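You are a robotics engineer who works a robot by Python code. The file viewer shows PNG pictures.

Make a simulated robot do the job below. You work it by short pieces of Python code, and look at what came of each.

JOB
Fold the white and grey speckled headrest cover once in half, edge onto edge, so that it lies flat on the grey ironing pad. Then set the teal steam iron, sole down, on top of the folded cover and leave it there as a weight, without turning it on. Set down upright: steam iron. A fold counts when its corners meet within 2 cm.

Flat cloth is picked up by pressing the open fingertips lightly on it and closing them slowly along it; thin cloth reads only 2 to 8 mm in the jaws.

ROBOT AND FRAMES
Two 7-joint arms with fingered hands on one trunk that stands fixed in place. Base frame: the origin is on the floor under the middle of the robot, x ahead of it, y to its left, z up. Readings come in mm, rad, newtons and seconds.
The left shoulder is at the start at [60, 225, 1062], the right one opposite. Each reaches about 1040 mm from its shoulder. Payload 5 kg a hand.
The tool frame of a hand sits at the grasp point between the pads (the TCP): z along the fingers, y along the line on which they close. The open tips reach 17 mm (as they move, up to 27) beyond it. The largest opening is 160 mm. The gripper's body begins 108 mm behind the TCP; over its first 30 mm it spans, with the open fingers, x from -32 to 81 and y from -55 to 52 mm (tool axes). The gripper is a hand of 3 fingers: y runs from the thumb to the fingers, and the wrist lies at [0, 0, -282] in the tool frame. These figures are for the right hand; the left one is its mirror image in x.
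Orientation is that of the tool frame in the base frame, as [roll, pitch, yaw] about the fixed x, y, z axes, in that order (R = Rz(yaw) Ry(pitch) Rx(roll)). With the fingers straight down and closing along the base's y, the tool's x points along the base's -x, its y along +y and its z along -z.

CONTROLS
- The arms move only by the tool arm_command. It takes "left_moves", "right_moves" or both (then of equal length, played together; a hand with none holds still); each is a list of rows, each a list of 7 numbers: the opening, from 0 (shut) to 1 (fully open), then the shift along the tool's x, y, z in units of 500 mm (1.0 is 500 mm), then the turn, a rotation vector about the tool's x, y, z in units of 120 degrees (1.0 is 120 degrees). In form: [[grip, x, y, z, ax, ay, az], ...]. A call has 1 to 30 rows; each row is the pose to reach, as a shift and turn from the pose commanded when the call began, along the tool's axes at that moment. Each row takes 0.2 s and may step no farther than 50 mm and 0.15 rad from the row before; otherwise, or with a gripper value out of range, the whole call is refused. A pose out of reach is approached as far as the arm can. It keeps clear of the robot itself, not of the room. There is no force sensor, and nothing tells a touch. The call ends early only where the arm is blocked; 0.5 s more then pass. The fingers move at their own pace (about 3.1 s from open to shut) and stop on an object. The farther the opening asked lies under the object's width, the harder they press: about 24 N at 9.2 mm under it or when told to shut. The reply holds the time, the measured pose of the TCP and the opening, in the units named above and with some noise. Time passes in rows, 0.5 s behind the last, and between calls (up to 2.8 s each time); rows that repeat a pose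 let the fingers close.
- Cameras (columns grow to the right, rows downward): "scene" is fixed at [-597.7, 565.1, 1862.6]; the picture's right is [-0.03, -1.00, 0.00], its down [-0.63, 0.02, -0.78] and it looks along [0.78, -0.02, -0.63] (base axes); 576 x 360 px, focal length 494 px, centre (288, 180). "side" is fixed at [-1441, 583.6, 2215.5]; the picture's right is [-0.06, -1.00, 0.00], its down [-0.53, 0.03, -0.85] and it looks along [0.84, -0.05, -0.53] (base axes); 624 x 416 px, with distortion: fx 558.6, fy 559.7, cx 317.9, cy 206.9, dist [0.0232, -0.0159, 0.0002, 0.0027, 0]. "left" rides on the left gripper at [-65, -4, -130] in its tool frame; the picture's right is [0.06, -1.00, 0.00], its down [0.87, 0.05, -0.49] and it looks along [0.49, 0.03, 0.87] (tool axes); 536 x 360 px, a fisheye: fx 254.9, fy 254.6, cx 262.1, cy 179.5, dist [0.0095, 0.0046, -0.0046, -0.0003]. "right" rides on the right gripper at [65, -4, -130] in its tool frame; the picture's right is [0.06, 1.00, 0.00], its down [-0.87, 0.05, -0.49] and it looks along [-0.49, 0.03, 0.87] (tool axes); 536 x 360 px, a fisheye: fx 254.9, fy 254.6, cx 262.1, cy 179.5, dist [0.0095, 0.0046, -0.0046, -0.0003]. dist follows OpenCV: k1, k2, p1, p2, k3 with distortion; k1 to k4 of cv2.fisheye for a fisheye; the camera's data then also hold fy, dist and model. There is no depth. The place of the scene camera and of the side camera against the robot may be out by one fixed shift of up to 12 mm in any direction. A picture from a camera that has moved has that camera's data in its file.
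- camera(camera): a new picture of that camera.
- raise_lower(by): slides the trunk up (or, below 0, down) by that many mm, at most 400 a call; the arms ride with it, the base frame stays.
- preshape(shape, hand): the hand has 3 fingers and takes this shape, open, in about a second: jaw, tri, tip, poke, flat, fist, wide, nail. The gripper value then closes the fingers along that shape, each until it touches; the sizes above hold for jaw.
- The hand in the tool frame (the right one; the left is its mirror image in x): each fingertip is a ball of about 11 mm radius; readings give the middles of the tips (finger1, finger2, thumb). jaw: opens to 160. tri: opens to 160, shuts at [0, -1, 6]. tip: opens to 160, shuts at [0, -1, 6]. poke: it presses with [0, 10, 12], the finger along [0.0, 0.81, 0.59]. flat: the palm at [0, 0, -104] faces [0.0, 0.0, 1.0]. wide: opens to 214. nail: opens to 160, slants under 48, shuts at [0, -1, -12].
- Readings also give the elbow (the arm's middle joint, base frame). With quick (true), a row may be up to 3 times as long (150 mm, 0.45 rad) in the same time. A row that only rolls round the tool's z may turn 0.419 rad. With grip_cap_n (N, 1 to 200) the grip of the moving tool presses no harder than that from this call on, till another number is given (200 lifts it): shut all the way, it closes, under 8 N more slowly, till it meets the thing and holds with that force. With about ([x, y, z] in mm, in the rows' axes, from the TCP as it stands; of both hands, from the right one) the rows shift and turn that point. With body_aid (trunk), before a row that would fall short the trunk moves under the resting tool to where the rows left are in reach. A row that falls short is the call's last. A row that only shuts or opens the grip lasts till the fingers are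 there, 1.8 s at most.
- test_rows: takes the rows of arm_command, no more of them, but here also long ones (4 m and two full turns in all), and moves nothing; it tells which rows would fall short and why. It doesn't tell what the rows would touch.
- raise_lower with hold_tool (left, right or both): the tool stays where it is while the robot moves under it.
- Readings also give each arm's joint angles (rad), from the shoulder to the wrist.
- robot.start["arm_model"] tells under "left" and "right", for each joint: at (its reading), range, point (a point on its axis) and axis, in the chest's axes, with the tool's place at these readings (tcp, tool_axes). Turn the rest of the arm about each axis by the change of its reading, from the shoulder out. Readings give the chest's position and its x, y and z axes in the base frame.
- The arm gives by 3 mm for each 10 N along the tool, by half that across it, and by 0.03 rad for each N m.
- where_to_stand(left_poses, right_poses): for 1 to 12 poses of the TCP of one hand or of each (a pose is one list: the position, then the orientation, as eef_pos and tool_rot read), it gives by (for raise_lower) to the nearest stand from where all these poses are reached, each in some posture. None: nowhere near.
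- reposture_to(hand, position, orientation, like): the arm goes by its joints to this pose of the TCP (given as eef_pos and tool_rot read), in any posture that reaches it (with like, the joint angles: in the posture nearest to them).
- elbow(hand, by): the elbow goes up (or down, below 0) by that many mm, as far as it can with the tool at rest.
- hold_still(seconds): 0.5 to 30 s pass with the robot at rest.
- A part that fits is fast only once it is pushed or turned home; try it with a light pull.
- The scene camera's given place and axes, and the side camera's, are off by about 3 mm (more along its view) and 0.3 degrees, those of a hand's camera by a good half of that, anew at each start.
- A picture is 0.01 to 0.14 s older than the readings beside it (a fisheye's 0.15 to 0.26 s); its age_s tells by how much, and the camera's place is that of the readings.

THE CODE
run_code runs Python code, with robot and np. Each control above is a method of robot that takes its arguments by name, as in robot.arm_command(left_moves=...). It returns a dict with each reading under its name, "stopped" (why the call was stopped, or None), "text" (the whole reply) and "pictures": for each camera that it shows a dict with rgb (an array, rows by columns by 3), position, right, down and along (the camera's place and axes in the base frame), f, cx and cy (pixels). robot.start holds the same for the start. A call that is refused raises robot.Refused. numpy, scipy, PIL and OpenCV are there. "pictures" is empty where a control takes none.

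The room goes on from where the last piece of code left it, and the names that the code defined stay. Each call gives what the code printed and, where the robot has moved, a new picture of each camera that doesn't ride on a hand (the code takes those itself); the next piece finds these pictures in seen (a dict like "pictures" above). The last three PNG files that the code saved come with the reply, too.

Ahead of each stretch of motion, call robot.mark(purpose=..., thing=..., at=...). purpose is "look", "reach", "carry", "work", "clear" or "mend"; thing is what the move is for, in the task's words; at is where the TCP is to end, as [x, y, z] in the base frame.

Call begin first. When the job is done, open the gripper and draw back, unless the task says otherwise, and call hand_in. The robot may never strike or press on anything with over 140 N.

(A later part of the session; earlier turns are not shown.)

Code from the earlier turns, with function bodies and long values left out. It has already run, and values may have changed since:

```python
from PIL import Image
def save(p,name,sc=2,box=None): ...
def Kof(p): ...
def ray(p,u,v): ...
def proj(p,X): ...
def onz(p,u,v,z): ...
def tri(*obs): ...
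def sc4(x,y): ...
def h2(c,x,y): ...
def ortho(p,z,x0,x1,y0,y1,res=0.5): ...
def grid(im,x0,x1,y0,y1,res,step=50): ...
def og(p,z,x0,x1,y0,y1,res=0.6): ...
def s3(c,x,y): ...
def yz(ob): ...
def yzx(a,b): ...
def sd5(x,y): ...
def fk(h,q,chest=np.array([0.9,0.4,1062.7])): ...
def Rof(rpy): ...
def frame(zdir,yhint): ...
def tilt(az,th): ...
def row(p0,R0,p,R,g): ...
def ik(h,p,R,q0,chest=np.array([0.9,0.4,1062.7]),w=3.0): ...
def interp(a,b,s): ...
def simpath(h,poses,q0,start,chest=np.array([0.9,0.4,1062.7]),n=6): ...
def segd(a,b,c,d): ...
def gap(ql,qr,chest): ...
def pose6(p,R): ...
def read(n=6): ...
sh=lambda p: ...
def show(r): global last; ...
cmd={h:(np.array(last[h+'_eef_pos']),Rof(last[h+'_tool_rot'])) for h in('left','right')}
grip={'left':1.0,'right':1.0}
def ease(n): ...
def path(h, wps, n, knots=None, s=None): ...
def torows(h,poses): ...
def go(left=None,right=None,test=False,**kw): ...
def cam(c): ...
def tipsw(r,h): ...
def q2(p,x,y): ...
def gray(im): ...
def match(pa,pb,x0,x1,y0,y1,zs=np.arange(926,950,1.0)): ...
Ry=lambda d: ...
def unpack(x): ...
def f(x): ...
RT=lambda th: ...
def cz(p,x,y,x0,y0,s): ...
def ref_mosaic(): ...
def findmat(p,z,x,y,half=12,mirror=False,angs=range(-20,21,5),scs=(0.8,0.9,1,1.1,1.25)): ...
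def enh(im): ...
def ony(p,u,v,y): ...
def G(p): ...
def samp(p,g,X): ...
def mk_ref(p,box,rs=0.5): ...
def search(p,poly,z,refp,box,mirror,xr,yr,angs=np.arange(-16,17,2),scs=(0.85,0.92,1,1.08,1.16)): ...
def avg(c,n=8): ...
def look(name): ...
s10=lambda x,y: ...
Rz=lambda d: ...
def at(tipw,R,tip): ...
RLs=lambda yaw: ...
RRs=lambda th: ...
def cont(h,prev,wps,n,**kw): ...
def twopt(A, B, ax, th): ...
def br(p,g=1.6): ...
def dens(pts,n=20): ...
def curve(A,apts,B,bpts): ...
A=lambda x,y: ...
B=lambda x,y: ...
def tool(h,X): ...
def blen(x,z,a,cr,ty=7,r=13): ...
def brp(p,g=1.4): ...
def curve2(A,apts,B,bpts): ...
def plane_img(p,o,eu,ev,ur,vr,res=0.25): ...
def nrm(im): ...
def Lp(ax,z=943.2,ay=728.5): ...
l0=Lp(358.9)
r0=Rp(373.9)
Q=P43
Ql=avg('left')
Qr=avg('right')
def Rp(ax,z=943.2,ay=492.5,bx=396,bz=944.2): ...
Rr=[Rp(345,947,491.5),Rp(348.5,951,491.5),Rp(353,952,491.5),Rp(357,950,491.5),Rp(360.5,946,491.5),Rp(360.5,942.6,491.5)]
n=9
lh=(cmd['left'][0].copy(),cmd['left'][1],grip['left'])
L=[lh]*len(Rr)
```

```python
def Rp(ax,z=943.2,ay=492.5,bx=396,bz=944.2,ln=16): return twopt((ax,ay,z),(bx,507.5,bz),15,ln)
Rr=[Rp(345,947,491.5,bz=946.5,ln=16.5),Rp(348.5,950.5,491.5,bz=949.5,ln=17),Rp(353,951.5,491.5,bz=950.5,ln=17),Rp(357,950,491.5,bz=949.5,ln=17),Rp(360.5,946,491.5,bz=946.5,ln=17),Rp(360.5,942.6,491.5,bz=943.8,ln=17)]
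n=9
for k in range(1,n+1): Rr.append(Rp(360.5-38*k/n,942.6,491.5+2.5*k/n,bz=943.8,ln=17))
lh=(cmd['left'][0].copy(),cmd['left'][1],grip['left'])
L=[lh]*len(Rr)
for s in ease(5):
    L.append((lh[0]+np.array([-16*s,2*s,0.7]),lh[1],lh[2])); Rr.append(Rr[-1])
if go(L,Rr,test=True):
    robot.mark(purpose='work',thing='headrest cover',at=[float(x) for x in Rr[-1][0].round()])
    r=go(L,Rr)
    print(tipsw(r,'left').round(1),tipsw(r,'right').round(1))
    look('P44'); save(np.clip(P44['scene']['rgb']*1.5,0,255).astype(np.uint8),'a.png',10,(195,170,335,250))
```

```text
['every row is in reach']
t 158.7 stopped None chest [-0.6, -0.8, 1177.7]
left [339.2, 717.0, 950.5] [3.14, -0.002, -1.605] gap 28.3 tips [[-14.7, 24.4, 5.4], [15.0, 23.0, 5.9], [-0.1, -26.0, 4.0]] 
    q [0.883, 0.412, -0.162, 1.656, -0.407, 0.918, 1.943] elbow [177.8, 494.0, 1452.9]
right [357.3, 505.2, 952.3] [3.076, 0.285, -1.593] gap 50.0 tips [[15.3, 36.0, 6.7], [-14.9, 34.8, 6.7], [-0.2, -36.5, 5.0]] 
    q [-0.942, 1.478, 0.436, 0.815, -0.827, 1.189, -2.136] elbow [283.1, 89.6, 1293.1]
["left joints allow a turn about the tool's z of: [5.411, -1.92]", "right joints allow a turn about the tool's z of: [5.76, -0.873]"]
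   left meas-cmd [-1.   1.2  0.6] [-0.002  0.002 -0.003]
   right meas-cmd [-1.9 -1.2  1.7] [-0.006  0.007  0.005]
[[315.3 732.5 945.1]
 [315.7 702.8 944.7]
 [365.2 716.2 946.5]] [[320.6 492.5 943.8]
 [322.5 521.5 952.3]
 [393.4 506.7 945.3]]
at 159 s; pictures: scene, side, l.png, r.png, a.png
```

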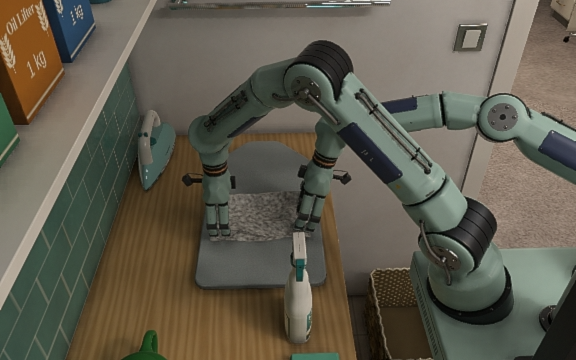

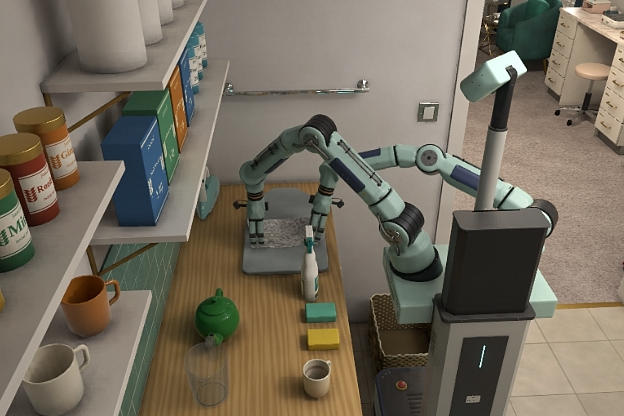

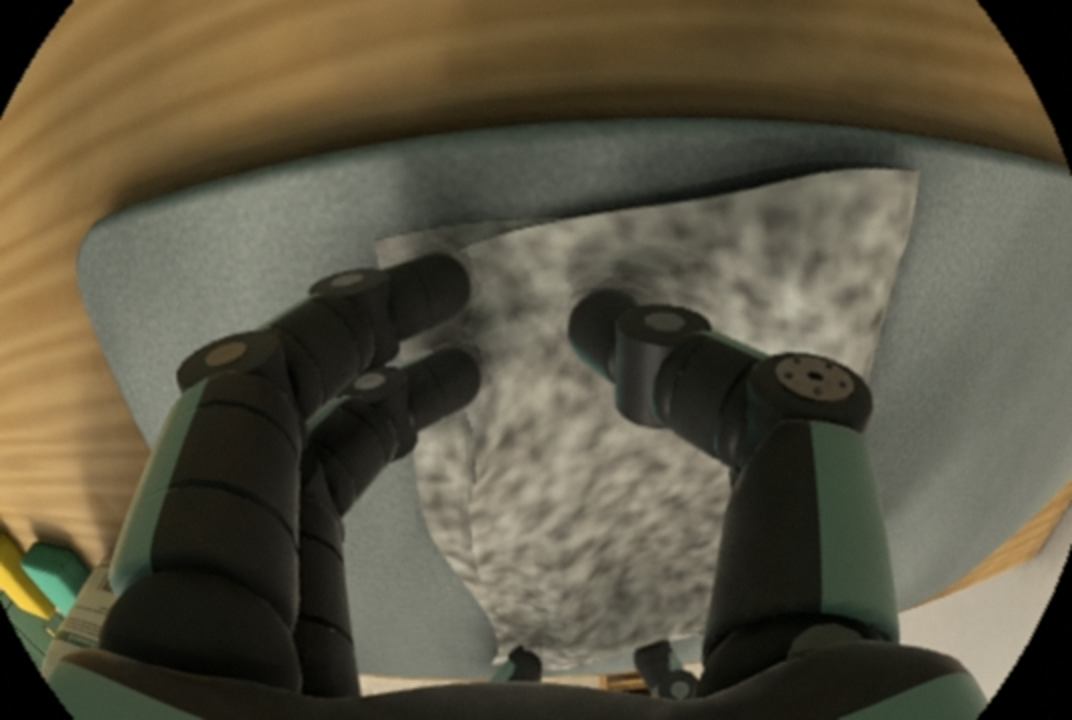

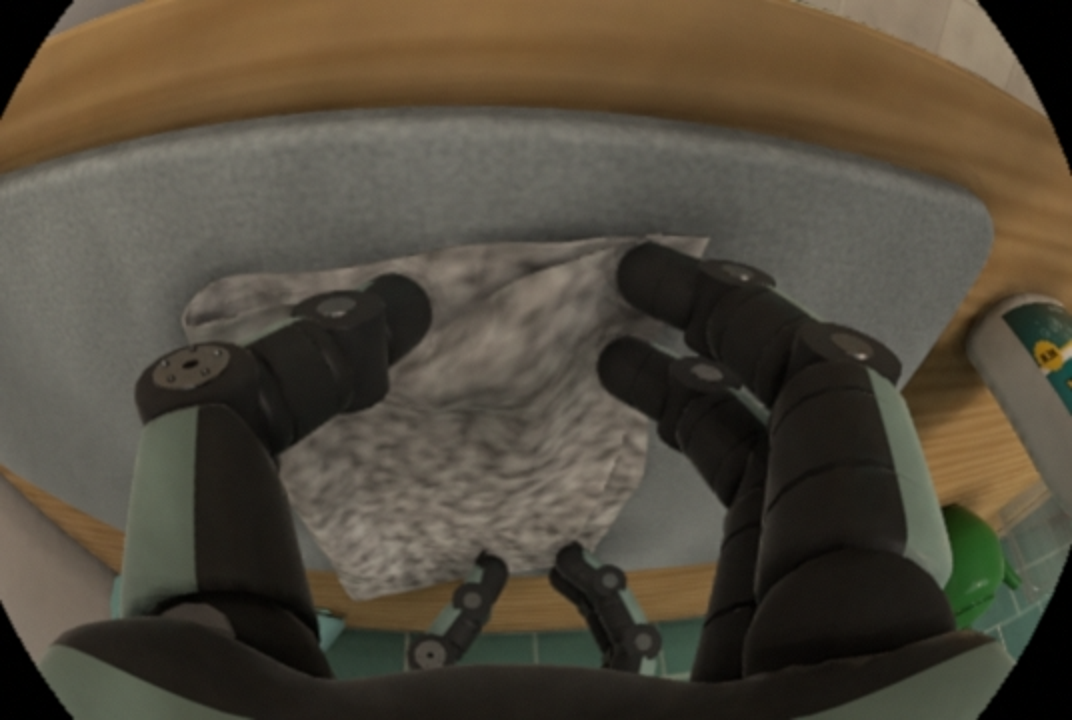

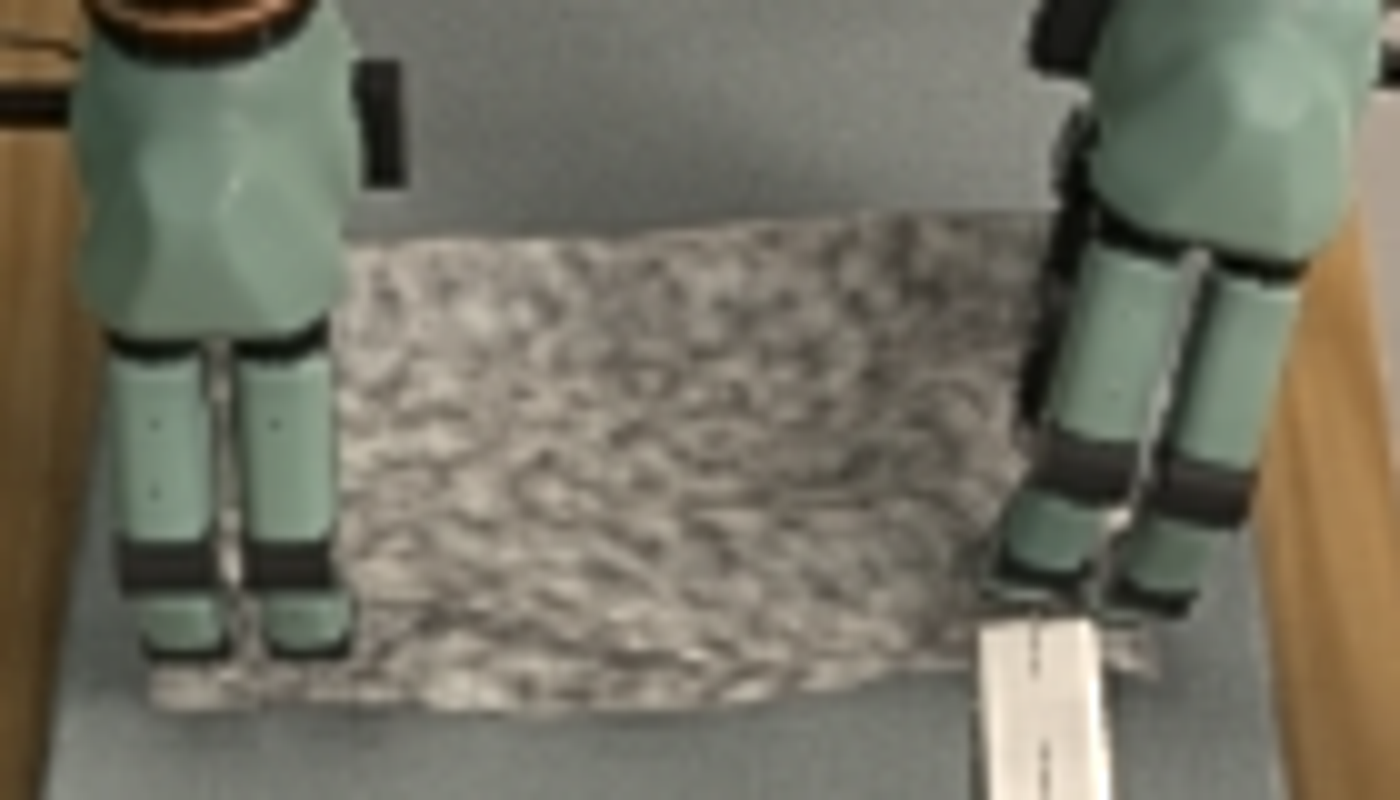

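```python
Q=P44
print('BL',onz(*q2(Q['left'],374,241),932.5),'creaseL',onz(*q2(Q['left'],920,171),943))
Ql=avg('left'); Qr=avg('right')
save(og(brp(Ql),935,270,500,470,780,0.28),'l.png',1); save(og(brp(Qr),935,270,500,450,760,0.28),'r.png',1)
save(br(Qr,1.4),'b.png',8,(220,100,380,260))
```

```text
BL [295.90189244 742.76921545 932.5       ] creaseL [472.070028   760.05891347 943.        ]
at 159 s; pictures: l.png, r.png, b.png
```

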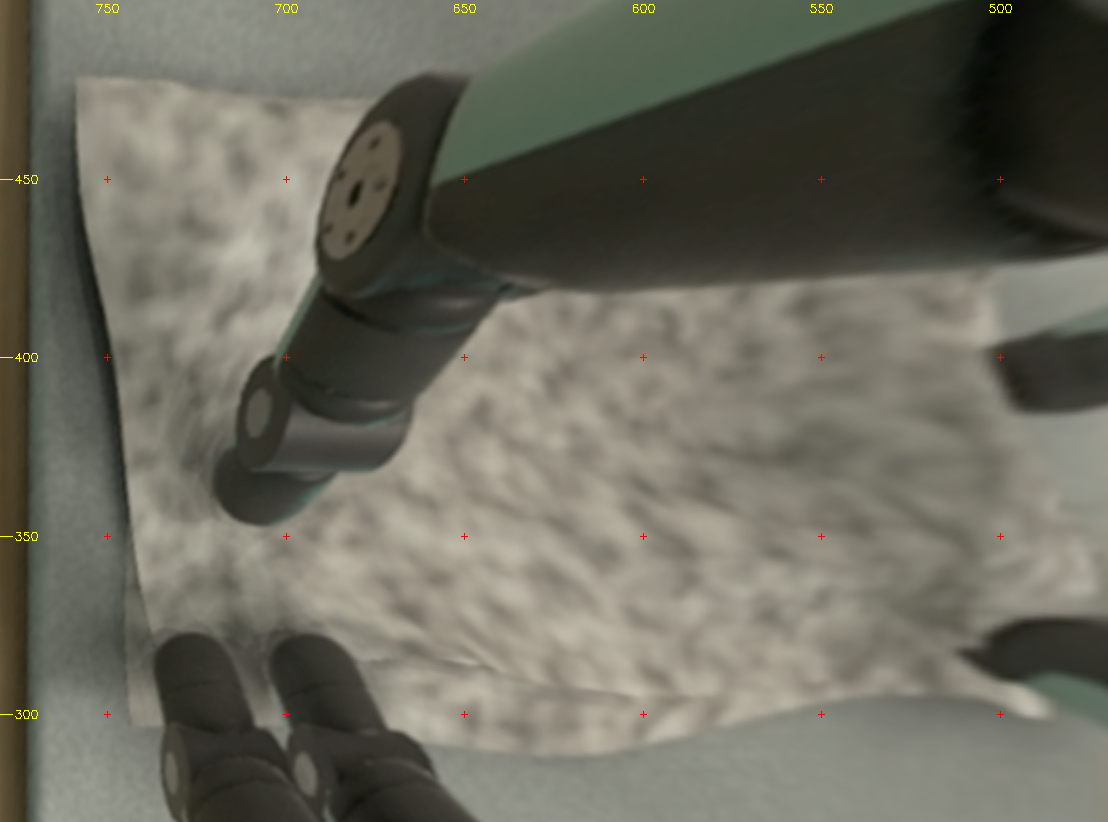

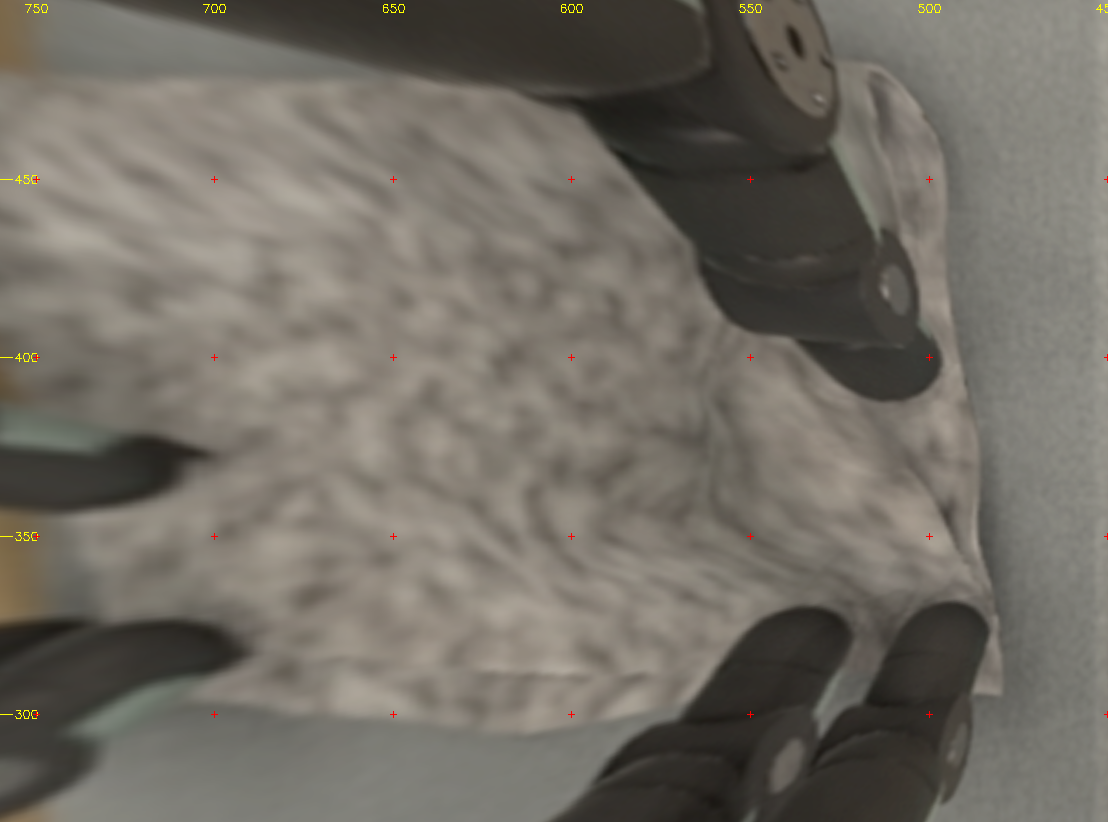

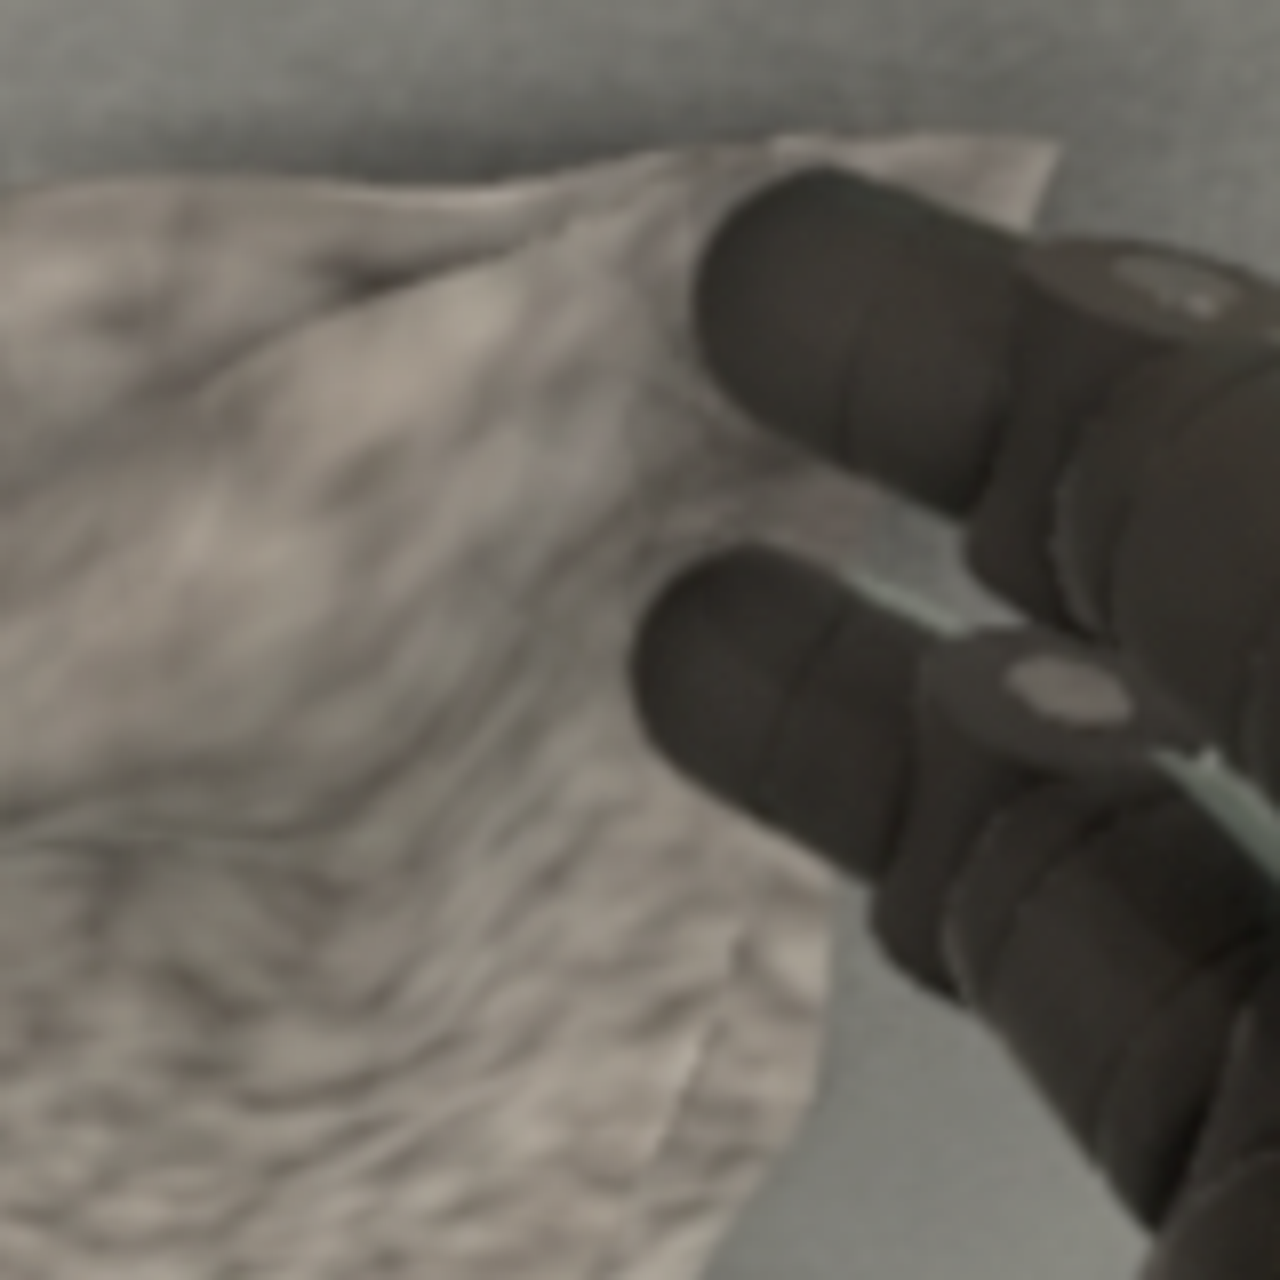

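```python
def Rq(ax,ay,z,dx=62,ln=17): return twopt((ax,ay,z),(ax+dx,ay+14.5,z+1),15,ln)
c=cmd['right']
t=Rq(343,499,968,ln=18)
Rr=path('right',[(c[0]+np.array([1,0,13]),c[1],grip['right']),t],6,knots=[0,0.4,1])
if go(None,Rr,test=True):
    robot.mark(purpose='reach',thing='headrest cover',at=[float(x) for x in t[0].round()])
    r=go(None,Rr)
    print(tipsw(r,'left').round(1),tipsw(r,'right').round(1))
    look('P45'); save(np.clip(P45['scene']['rgb']*1.5,0,255).astype(np.uint8),'a.png',10,(195,170,335,250))
    Ql=avg('left'); Qr=avg('right')
    save(og(brp(Ql),935,270,500,470,780,0.28),'l.png',1); save(og(brp(Qr),935,270,500,450,760,0.28),'r.png',1)
```

```text
['every row is in reach']
t 160.7 stopped None chest [-0.4, -0.7, 1177.7]
left [339.2, 717.1, 950.7] [3.138, -0.002, -1.605] gap 27.9 tips [[-15.4, 24.0, 6.8], [15.0, 23.0, 5.9], [-0.1, -26.0, 4.0]] 
    q [0.883, 0.412, -0.164, 1.656, -0.407, 0.918, 1.943] elbow [179.4, 493.5, 1454.0]
right [373.1, 511.3, 976.6] [3.072, 0.302, -1.585] gap 37.7 tips [[15.0, 29.0, 5.8], [-14.2, 28.8, 6.4], [-0.5, -30.0, 4.8]] 
    q [-0.946, 1.491, 0.443, 0.712, -0.826, 1.272, -2.225] elbow [281.5, 91.6, 1290.2]
["right joints allow a turn about the tool's z of: [5.76, -0.698]"]
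   left meas-cmd [-1.   1.3  0.8] [-0.002  0.004 -0.003]
   right meas-cmd [-0.9 -0.4  0.6] [-0.003 -0.006 -0.001]
[[315.7 733.3 944. ]
 [315.7 702.9 944.9]
 [365.2 716.3 946.6]] [[343.6 498.5 968.5]
 [344.1 526.6 976.6]
 [402.7 513.4 970.2]]
at 161 s; pictures: scene, side, a.png, l.png, r.png
```

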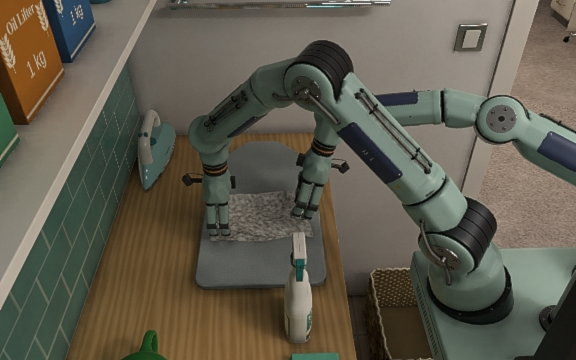

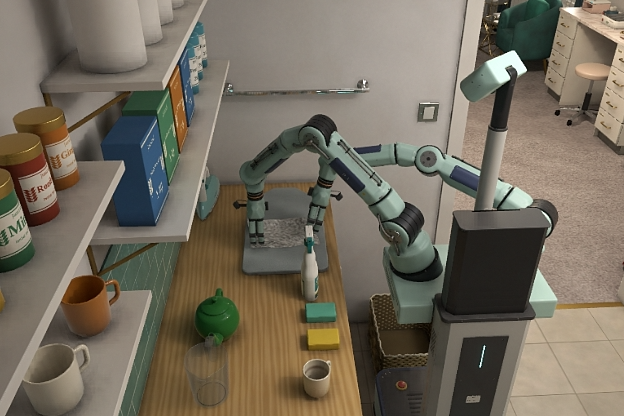

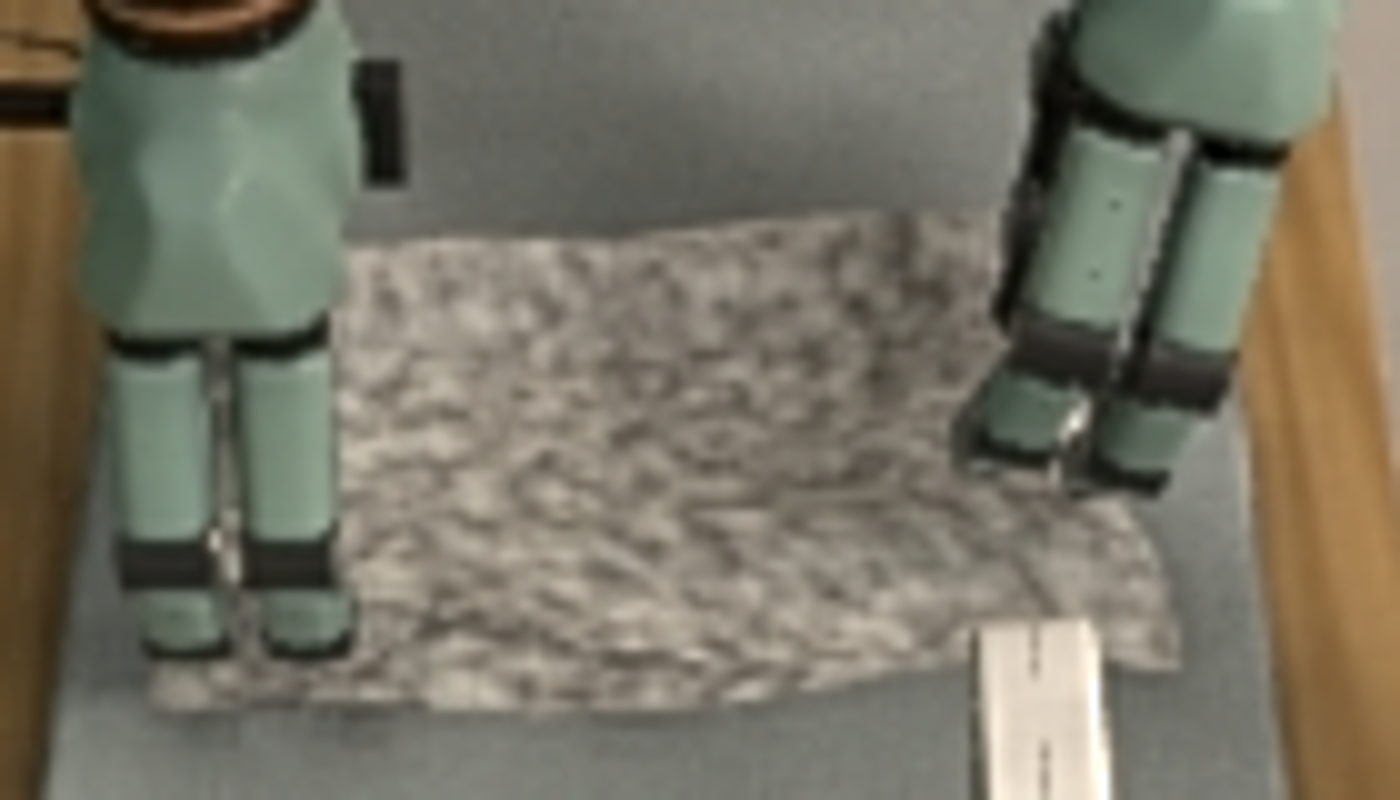

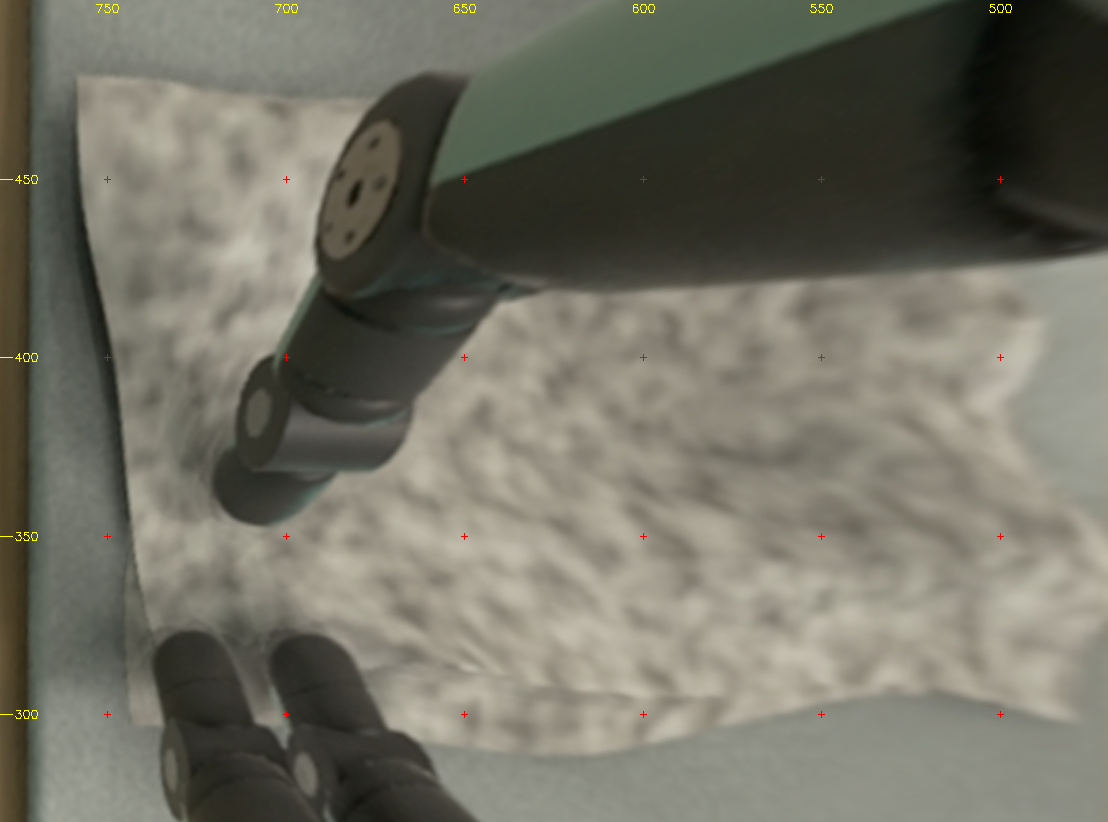

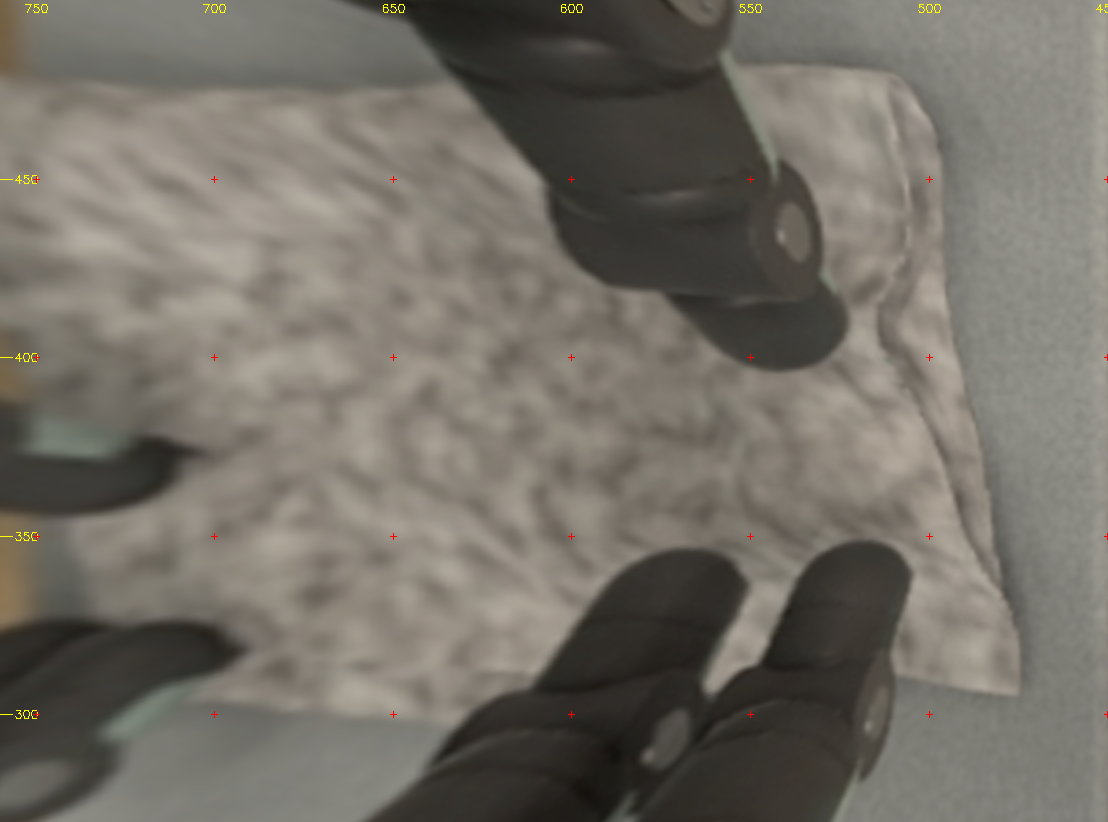

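```python
def avgn(c,n=12):
    ps=[cam(c) for _ in range(n)]; q=dict(ps[0]); q['rgb']=np.mean([p['rgb'].astype(float) for p in ps],0).round().astype(np.uint8); return q
def stretch(im,lo=1,hi=99):
    im=im.astype(float); a,b=np.percentile(im,lo),np.percentile(im,hi); return np.clip((im-a)/(b-a)*255,0,255).astype(np.uint8)
Qr=avgn('right'); Ql=avgn('left'); Qs=avgn('scene')
save(stretch(Qr['rgb'][75:150,215:365]),'r.png',9)
u=proj(Ql,np.array([305,500,935.]))[0]; print(u)
save(stretch(Ql['rgb'][270:345,225:290]),'l.png',14)
save(stretch(Qs['rgb'][210:245,270:325]),'a.png',22)
```

```text
[250.13233932 327.22261376]
at 161 s; pictures: r.png, l.png, a.png
```

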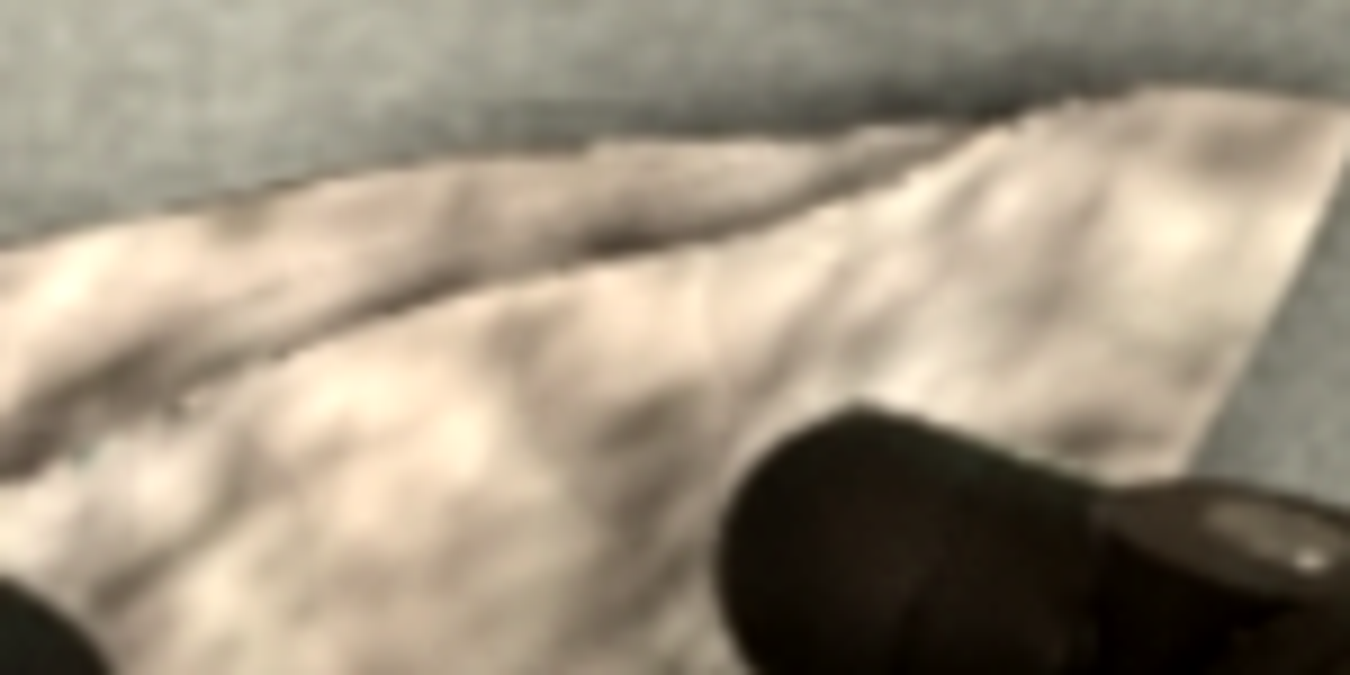

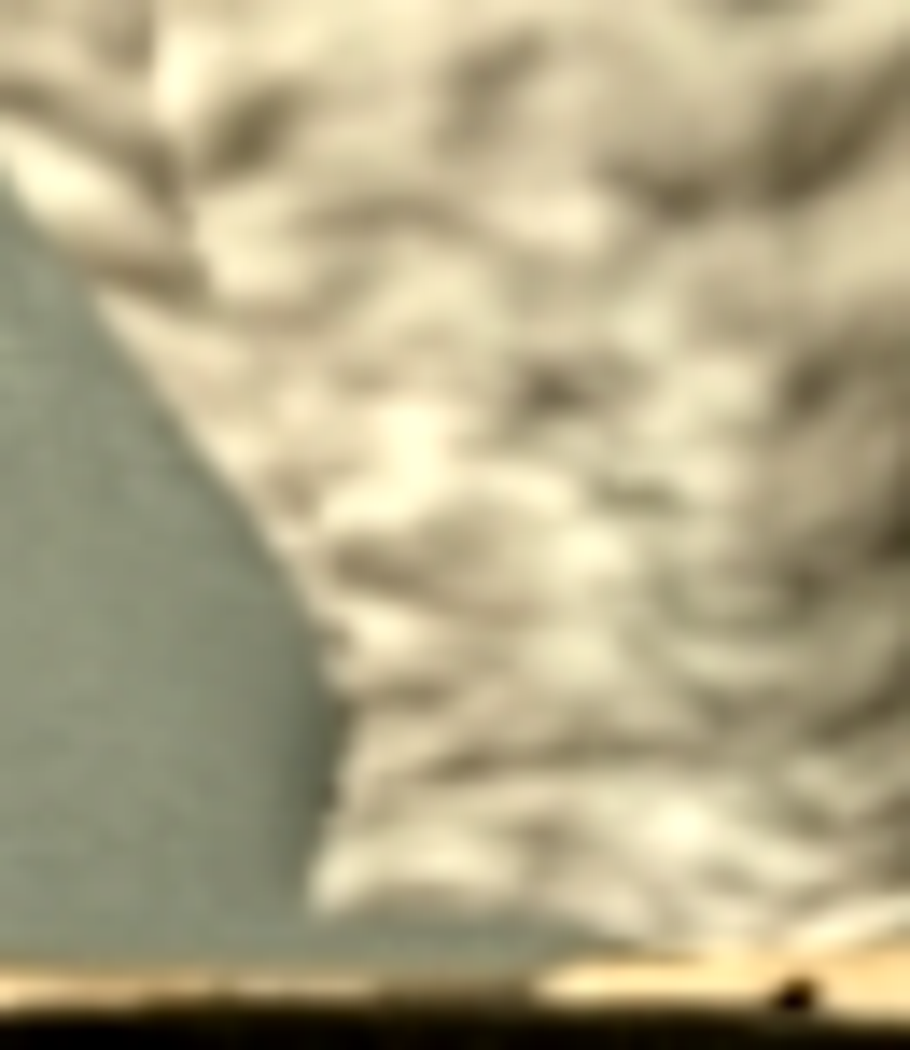

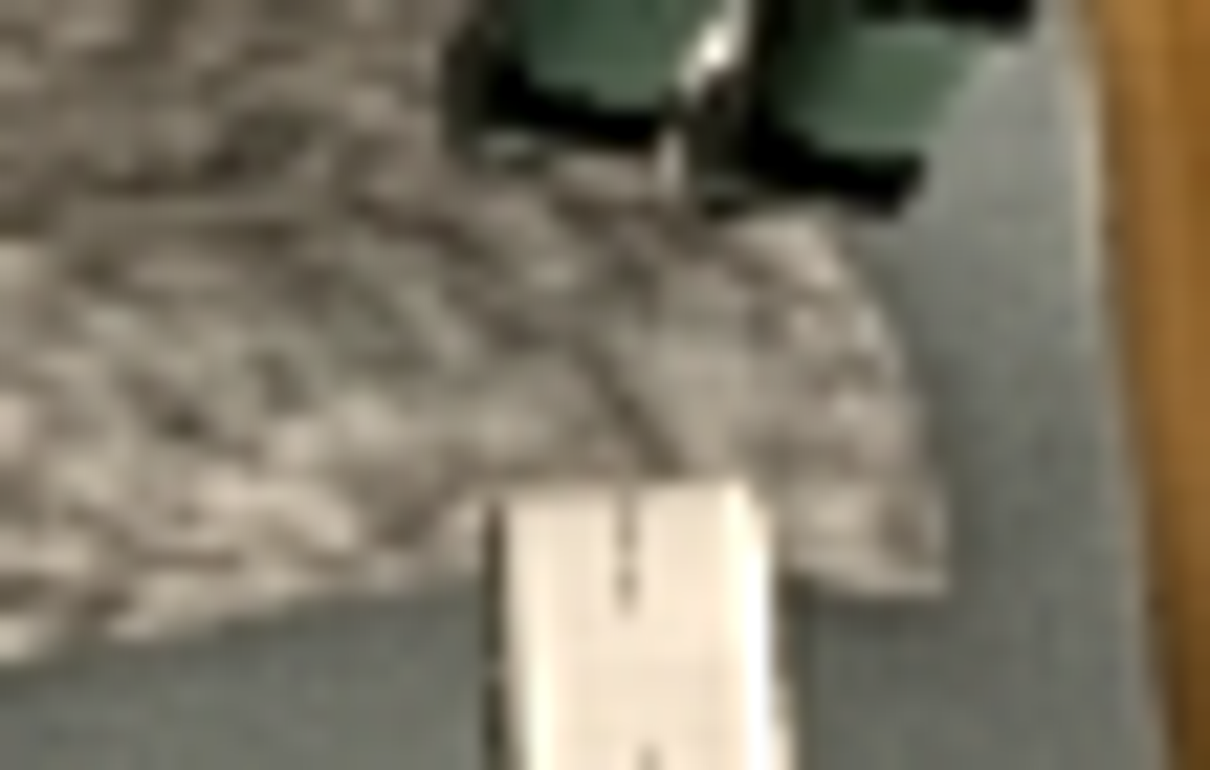

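```python
def ogs(p,z,box,res):
    return np.array(grid(stretch(ortho(p,z,*box,res)),*box,res))
box=(285,490,460,540)
ims=[ogs(p,932.5,box,0.22) for p in(P40['right'],P41['right'],P42['right'],Qr)]
Image.fromarray(np.hstack(ims)).save('r.png')
box=(270,340,460,770)
ims=[ogs(p,932.5,box,0.25) for p in(P42['left'],P43['left'],Ql)]
Image.fromarray(np.vstack(ims)).save('l.png')
ims=[ogs(p,932.5,box,0.25) for p in(P42['scene'],P43['scene'],Qs)]
Image.fromarray(np.vstack(ims)).save('a.png')
```

```text
at 161 s; pictures: r.png, l.png, a.png
```

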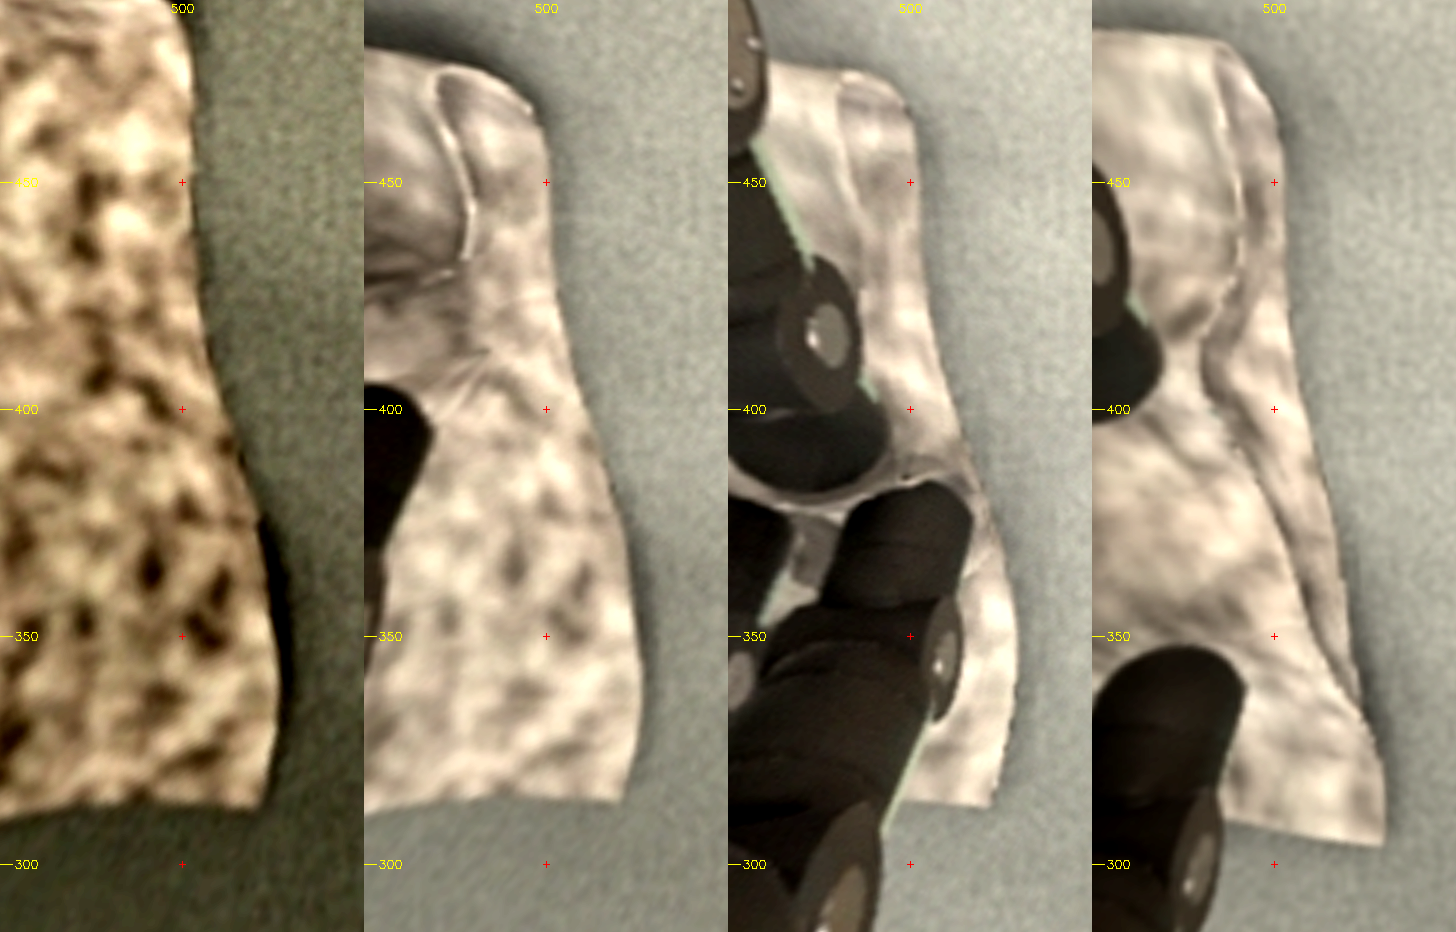

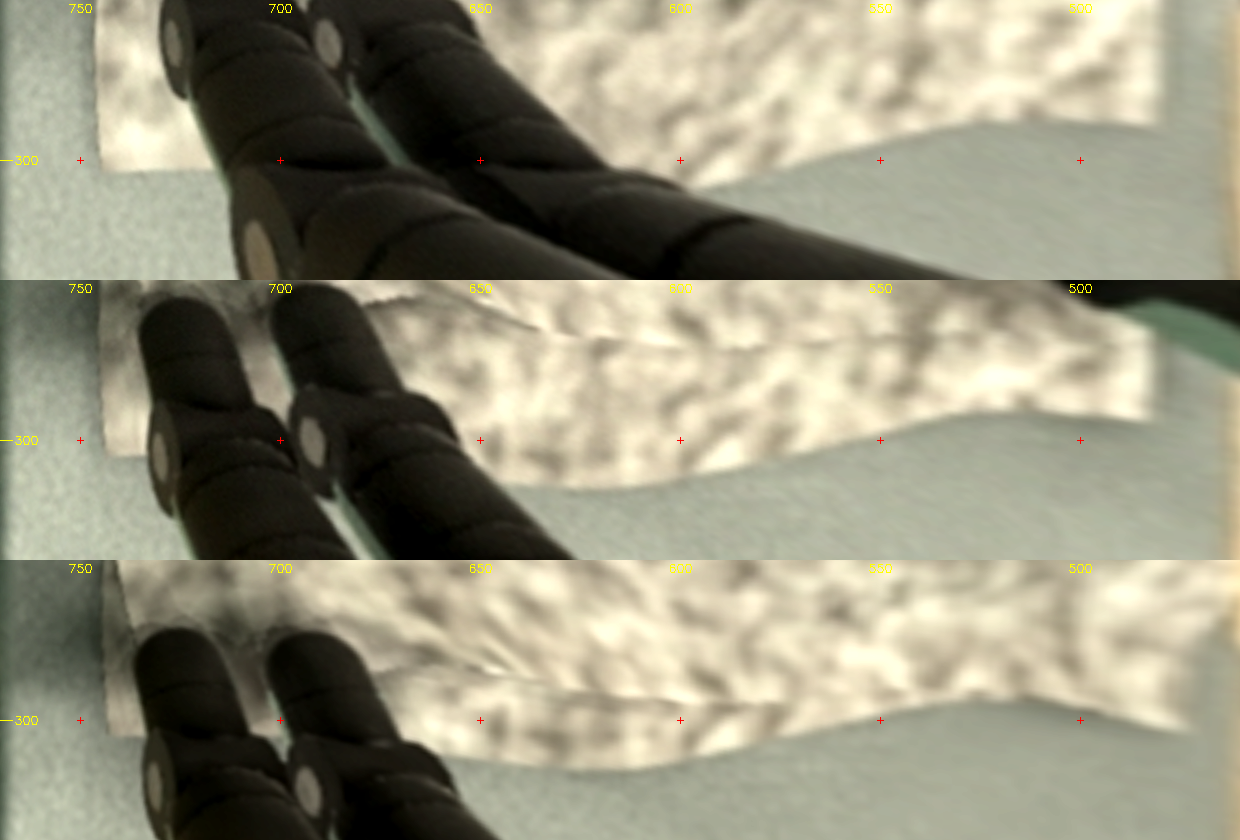

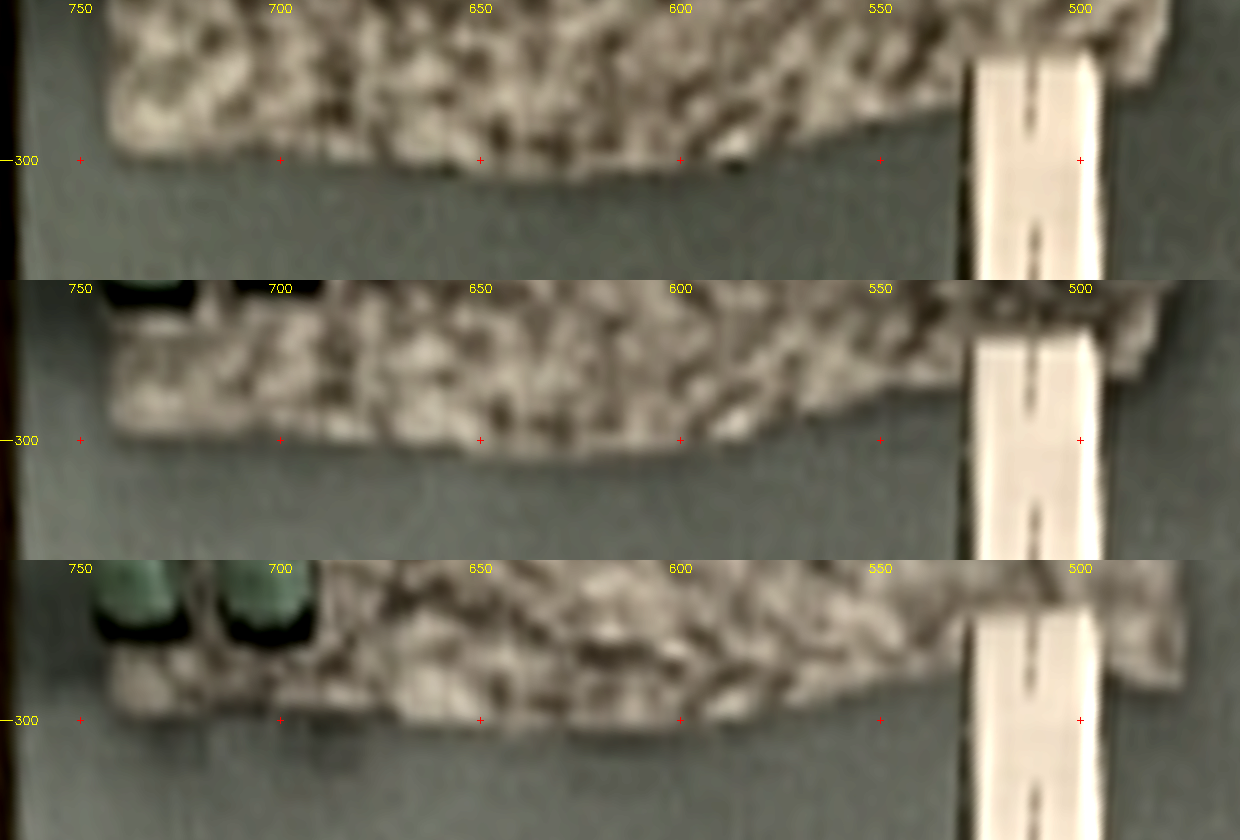

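```python
c=cmd['left']
L=path('left',[(c[0]+np.array([0,0,14]),c[1],grip['left']),(c[0]+np.array([22,4,50]),c[1],grip['left'])],6,knots=[0,0.35,1])
if go(L,None,test=True):
    robot.mark(purpose='clear',thing='headrest cover',at=[float(x) for x in L[-1][0].round()])
    r=go(L,None)
    look('P46'); save(np.clip(P46['scene']['rgb']*1.5,0,255).astype(np.uint8),'a.png',10,(195,170,335,250))
    Ql=avgn('left'); Qr=avgn('right')
    save(og(brp(Ql),934,270,500,470,780,0.28),'l.png',1); save(og(brp(Qr),934,270,500,450,760,0.28),'r.png',1)
```

```text
['every row is in reach']
t 162.2 stopped None chest [-0.4, -0.5, 1177.7]
left [362.1, 721.2, 1000.2] [3.138, -0.002, -1.605] gap 28.9 tips [[-14.7, 23.7, 6.3], [15.0, 23.0, 5.9], [-0.1, -26.0, 4.0]] 
    q [0.829, 0.375, -0.173, 1.571, -0.454, 1.073, 1.92] elbow [180.1, 480.0, 1465.3]
right [373.3, 511.0, 976.2] [3.063, 0.299, -1.588] gap 38.5 tips [[14.5, 31.9, 7.6], [-15.1, 29.9, 4.5], [0.4, -31.5, 4.5]] 
    q [-0.942, 1.494, 0.447, 0.705, -0.822, 1.281, -2.234] elbow [281.8, 91.2, 1290.2]
["left joints allow a turn about the tool's z of: [5.236, -1.92]"]
   left meas-cmd [-0.1  1.4  0.3] [-0.002  0.004 -0.003]
   right meas-cmd [-0.7 -0.7  0.2] [-0.006  0.003 -0.002]
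at 162 s; pictures: scene, side, a.png, l.png, r.png
```

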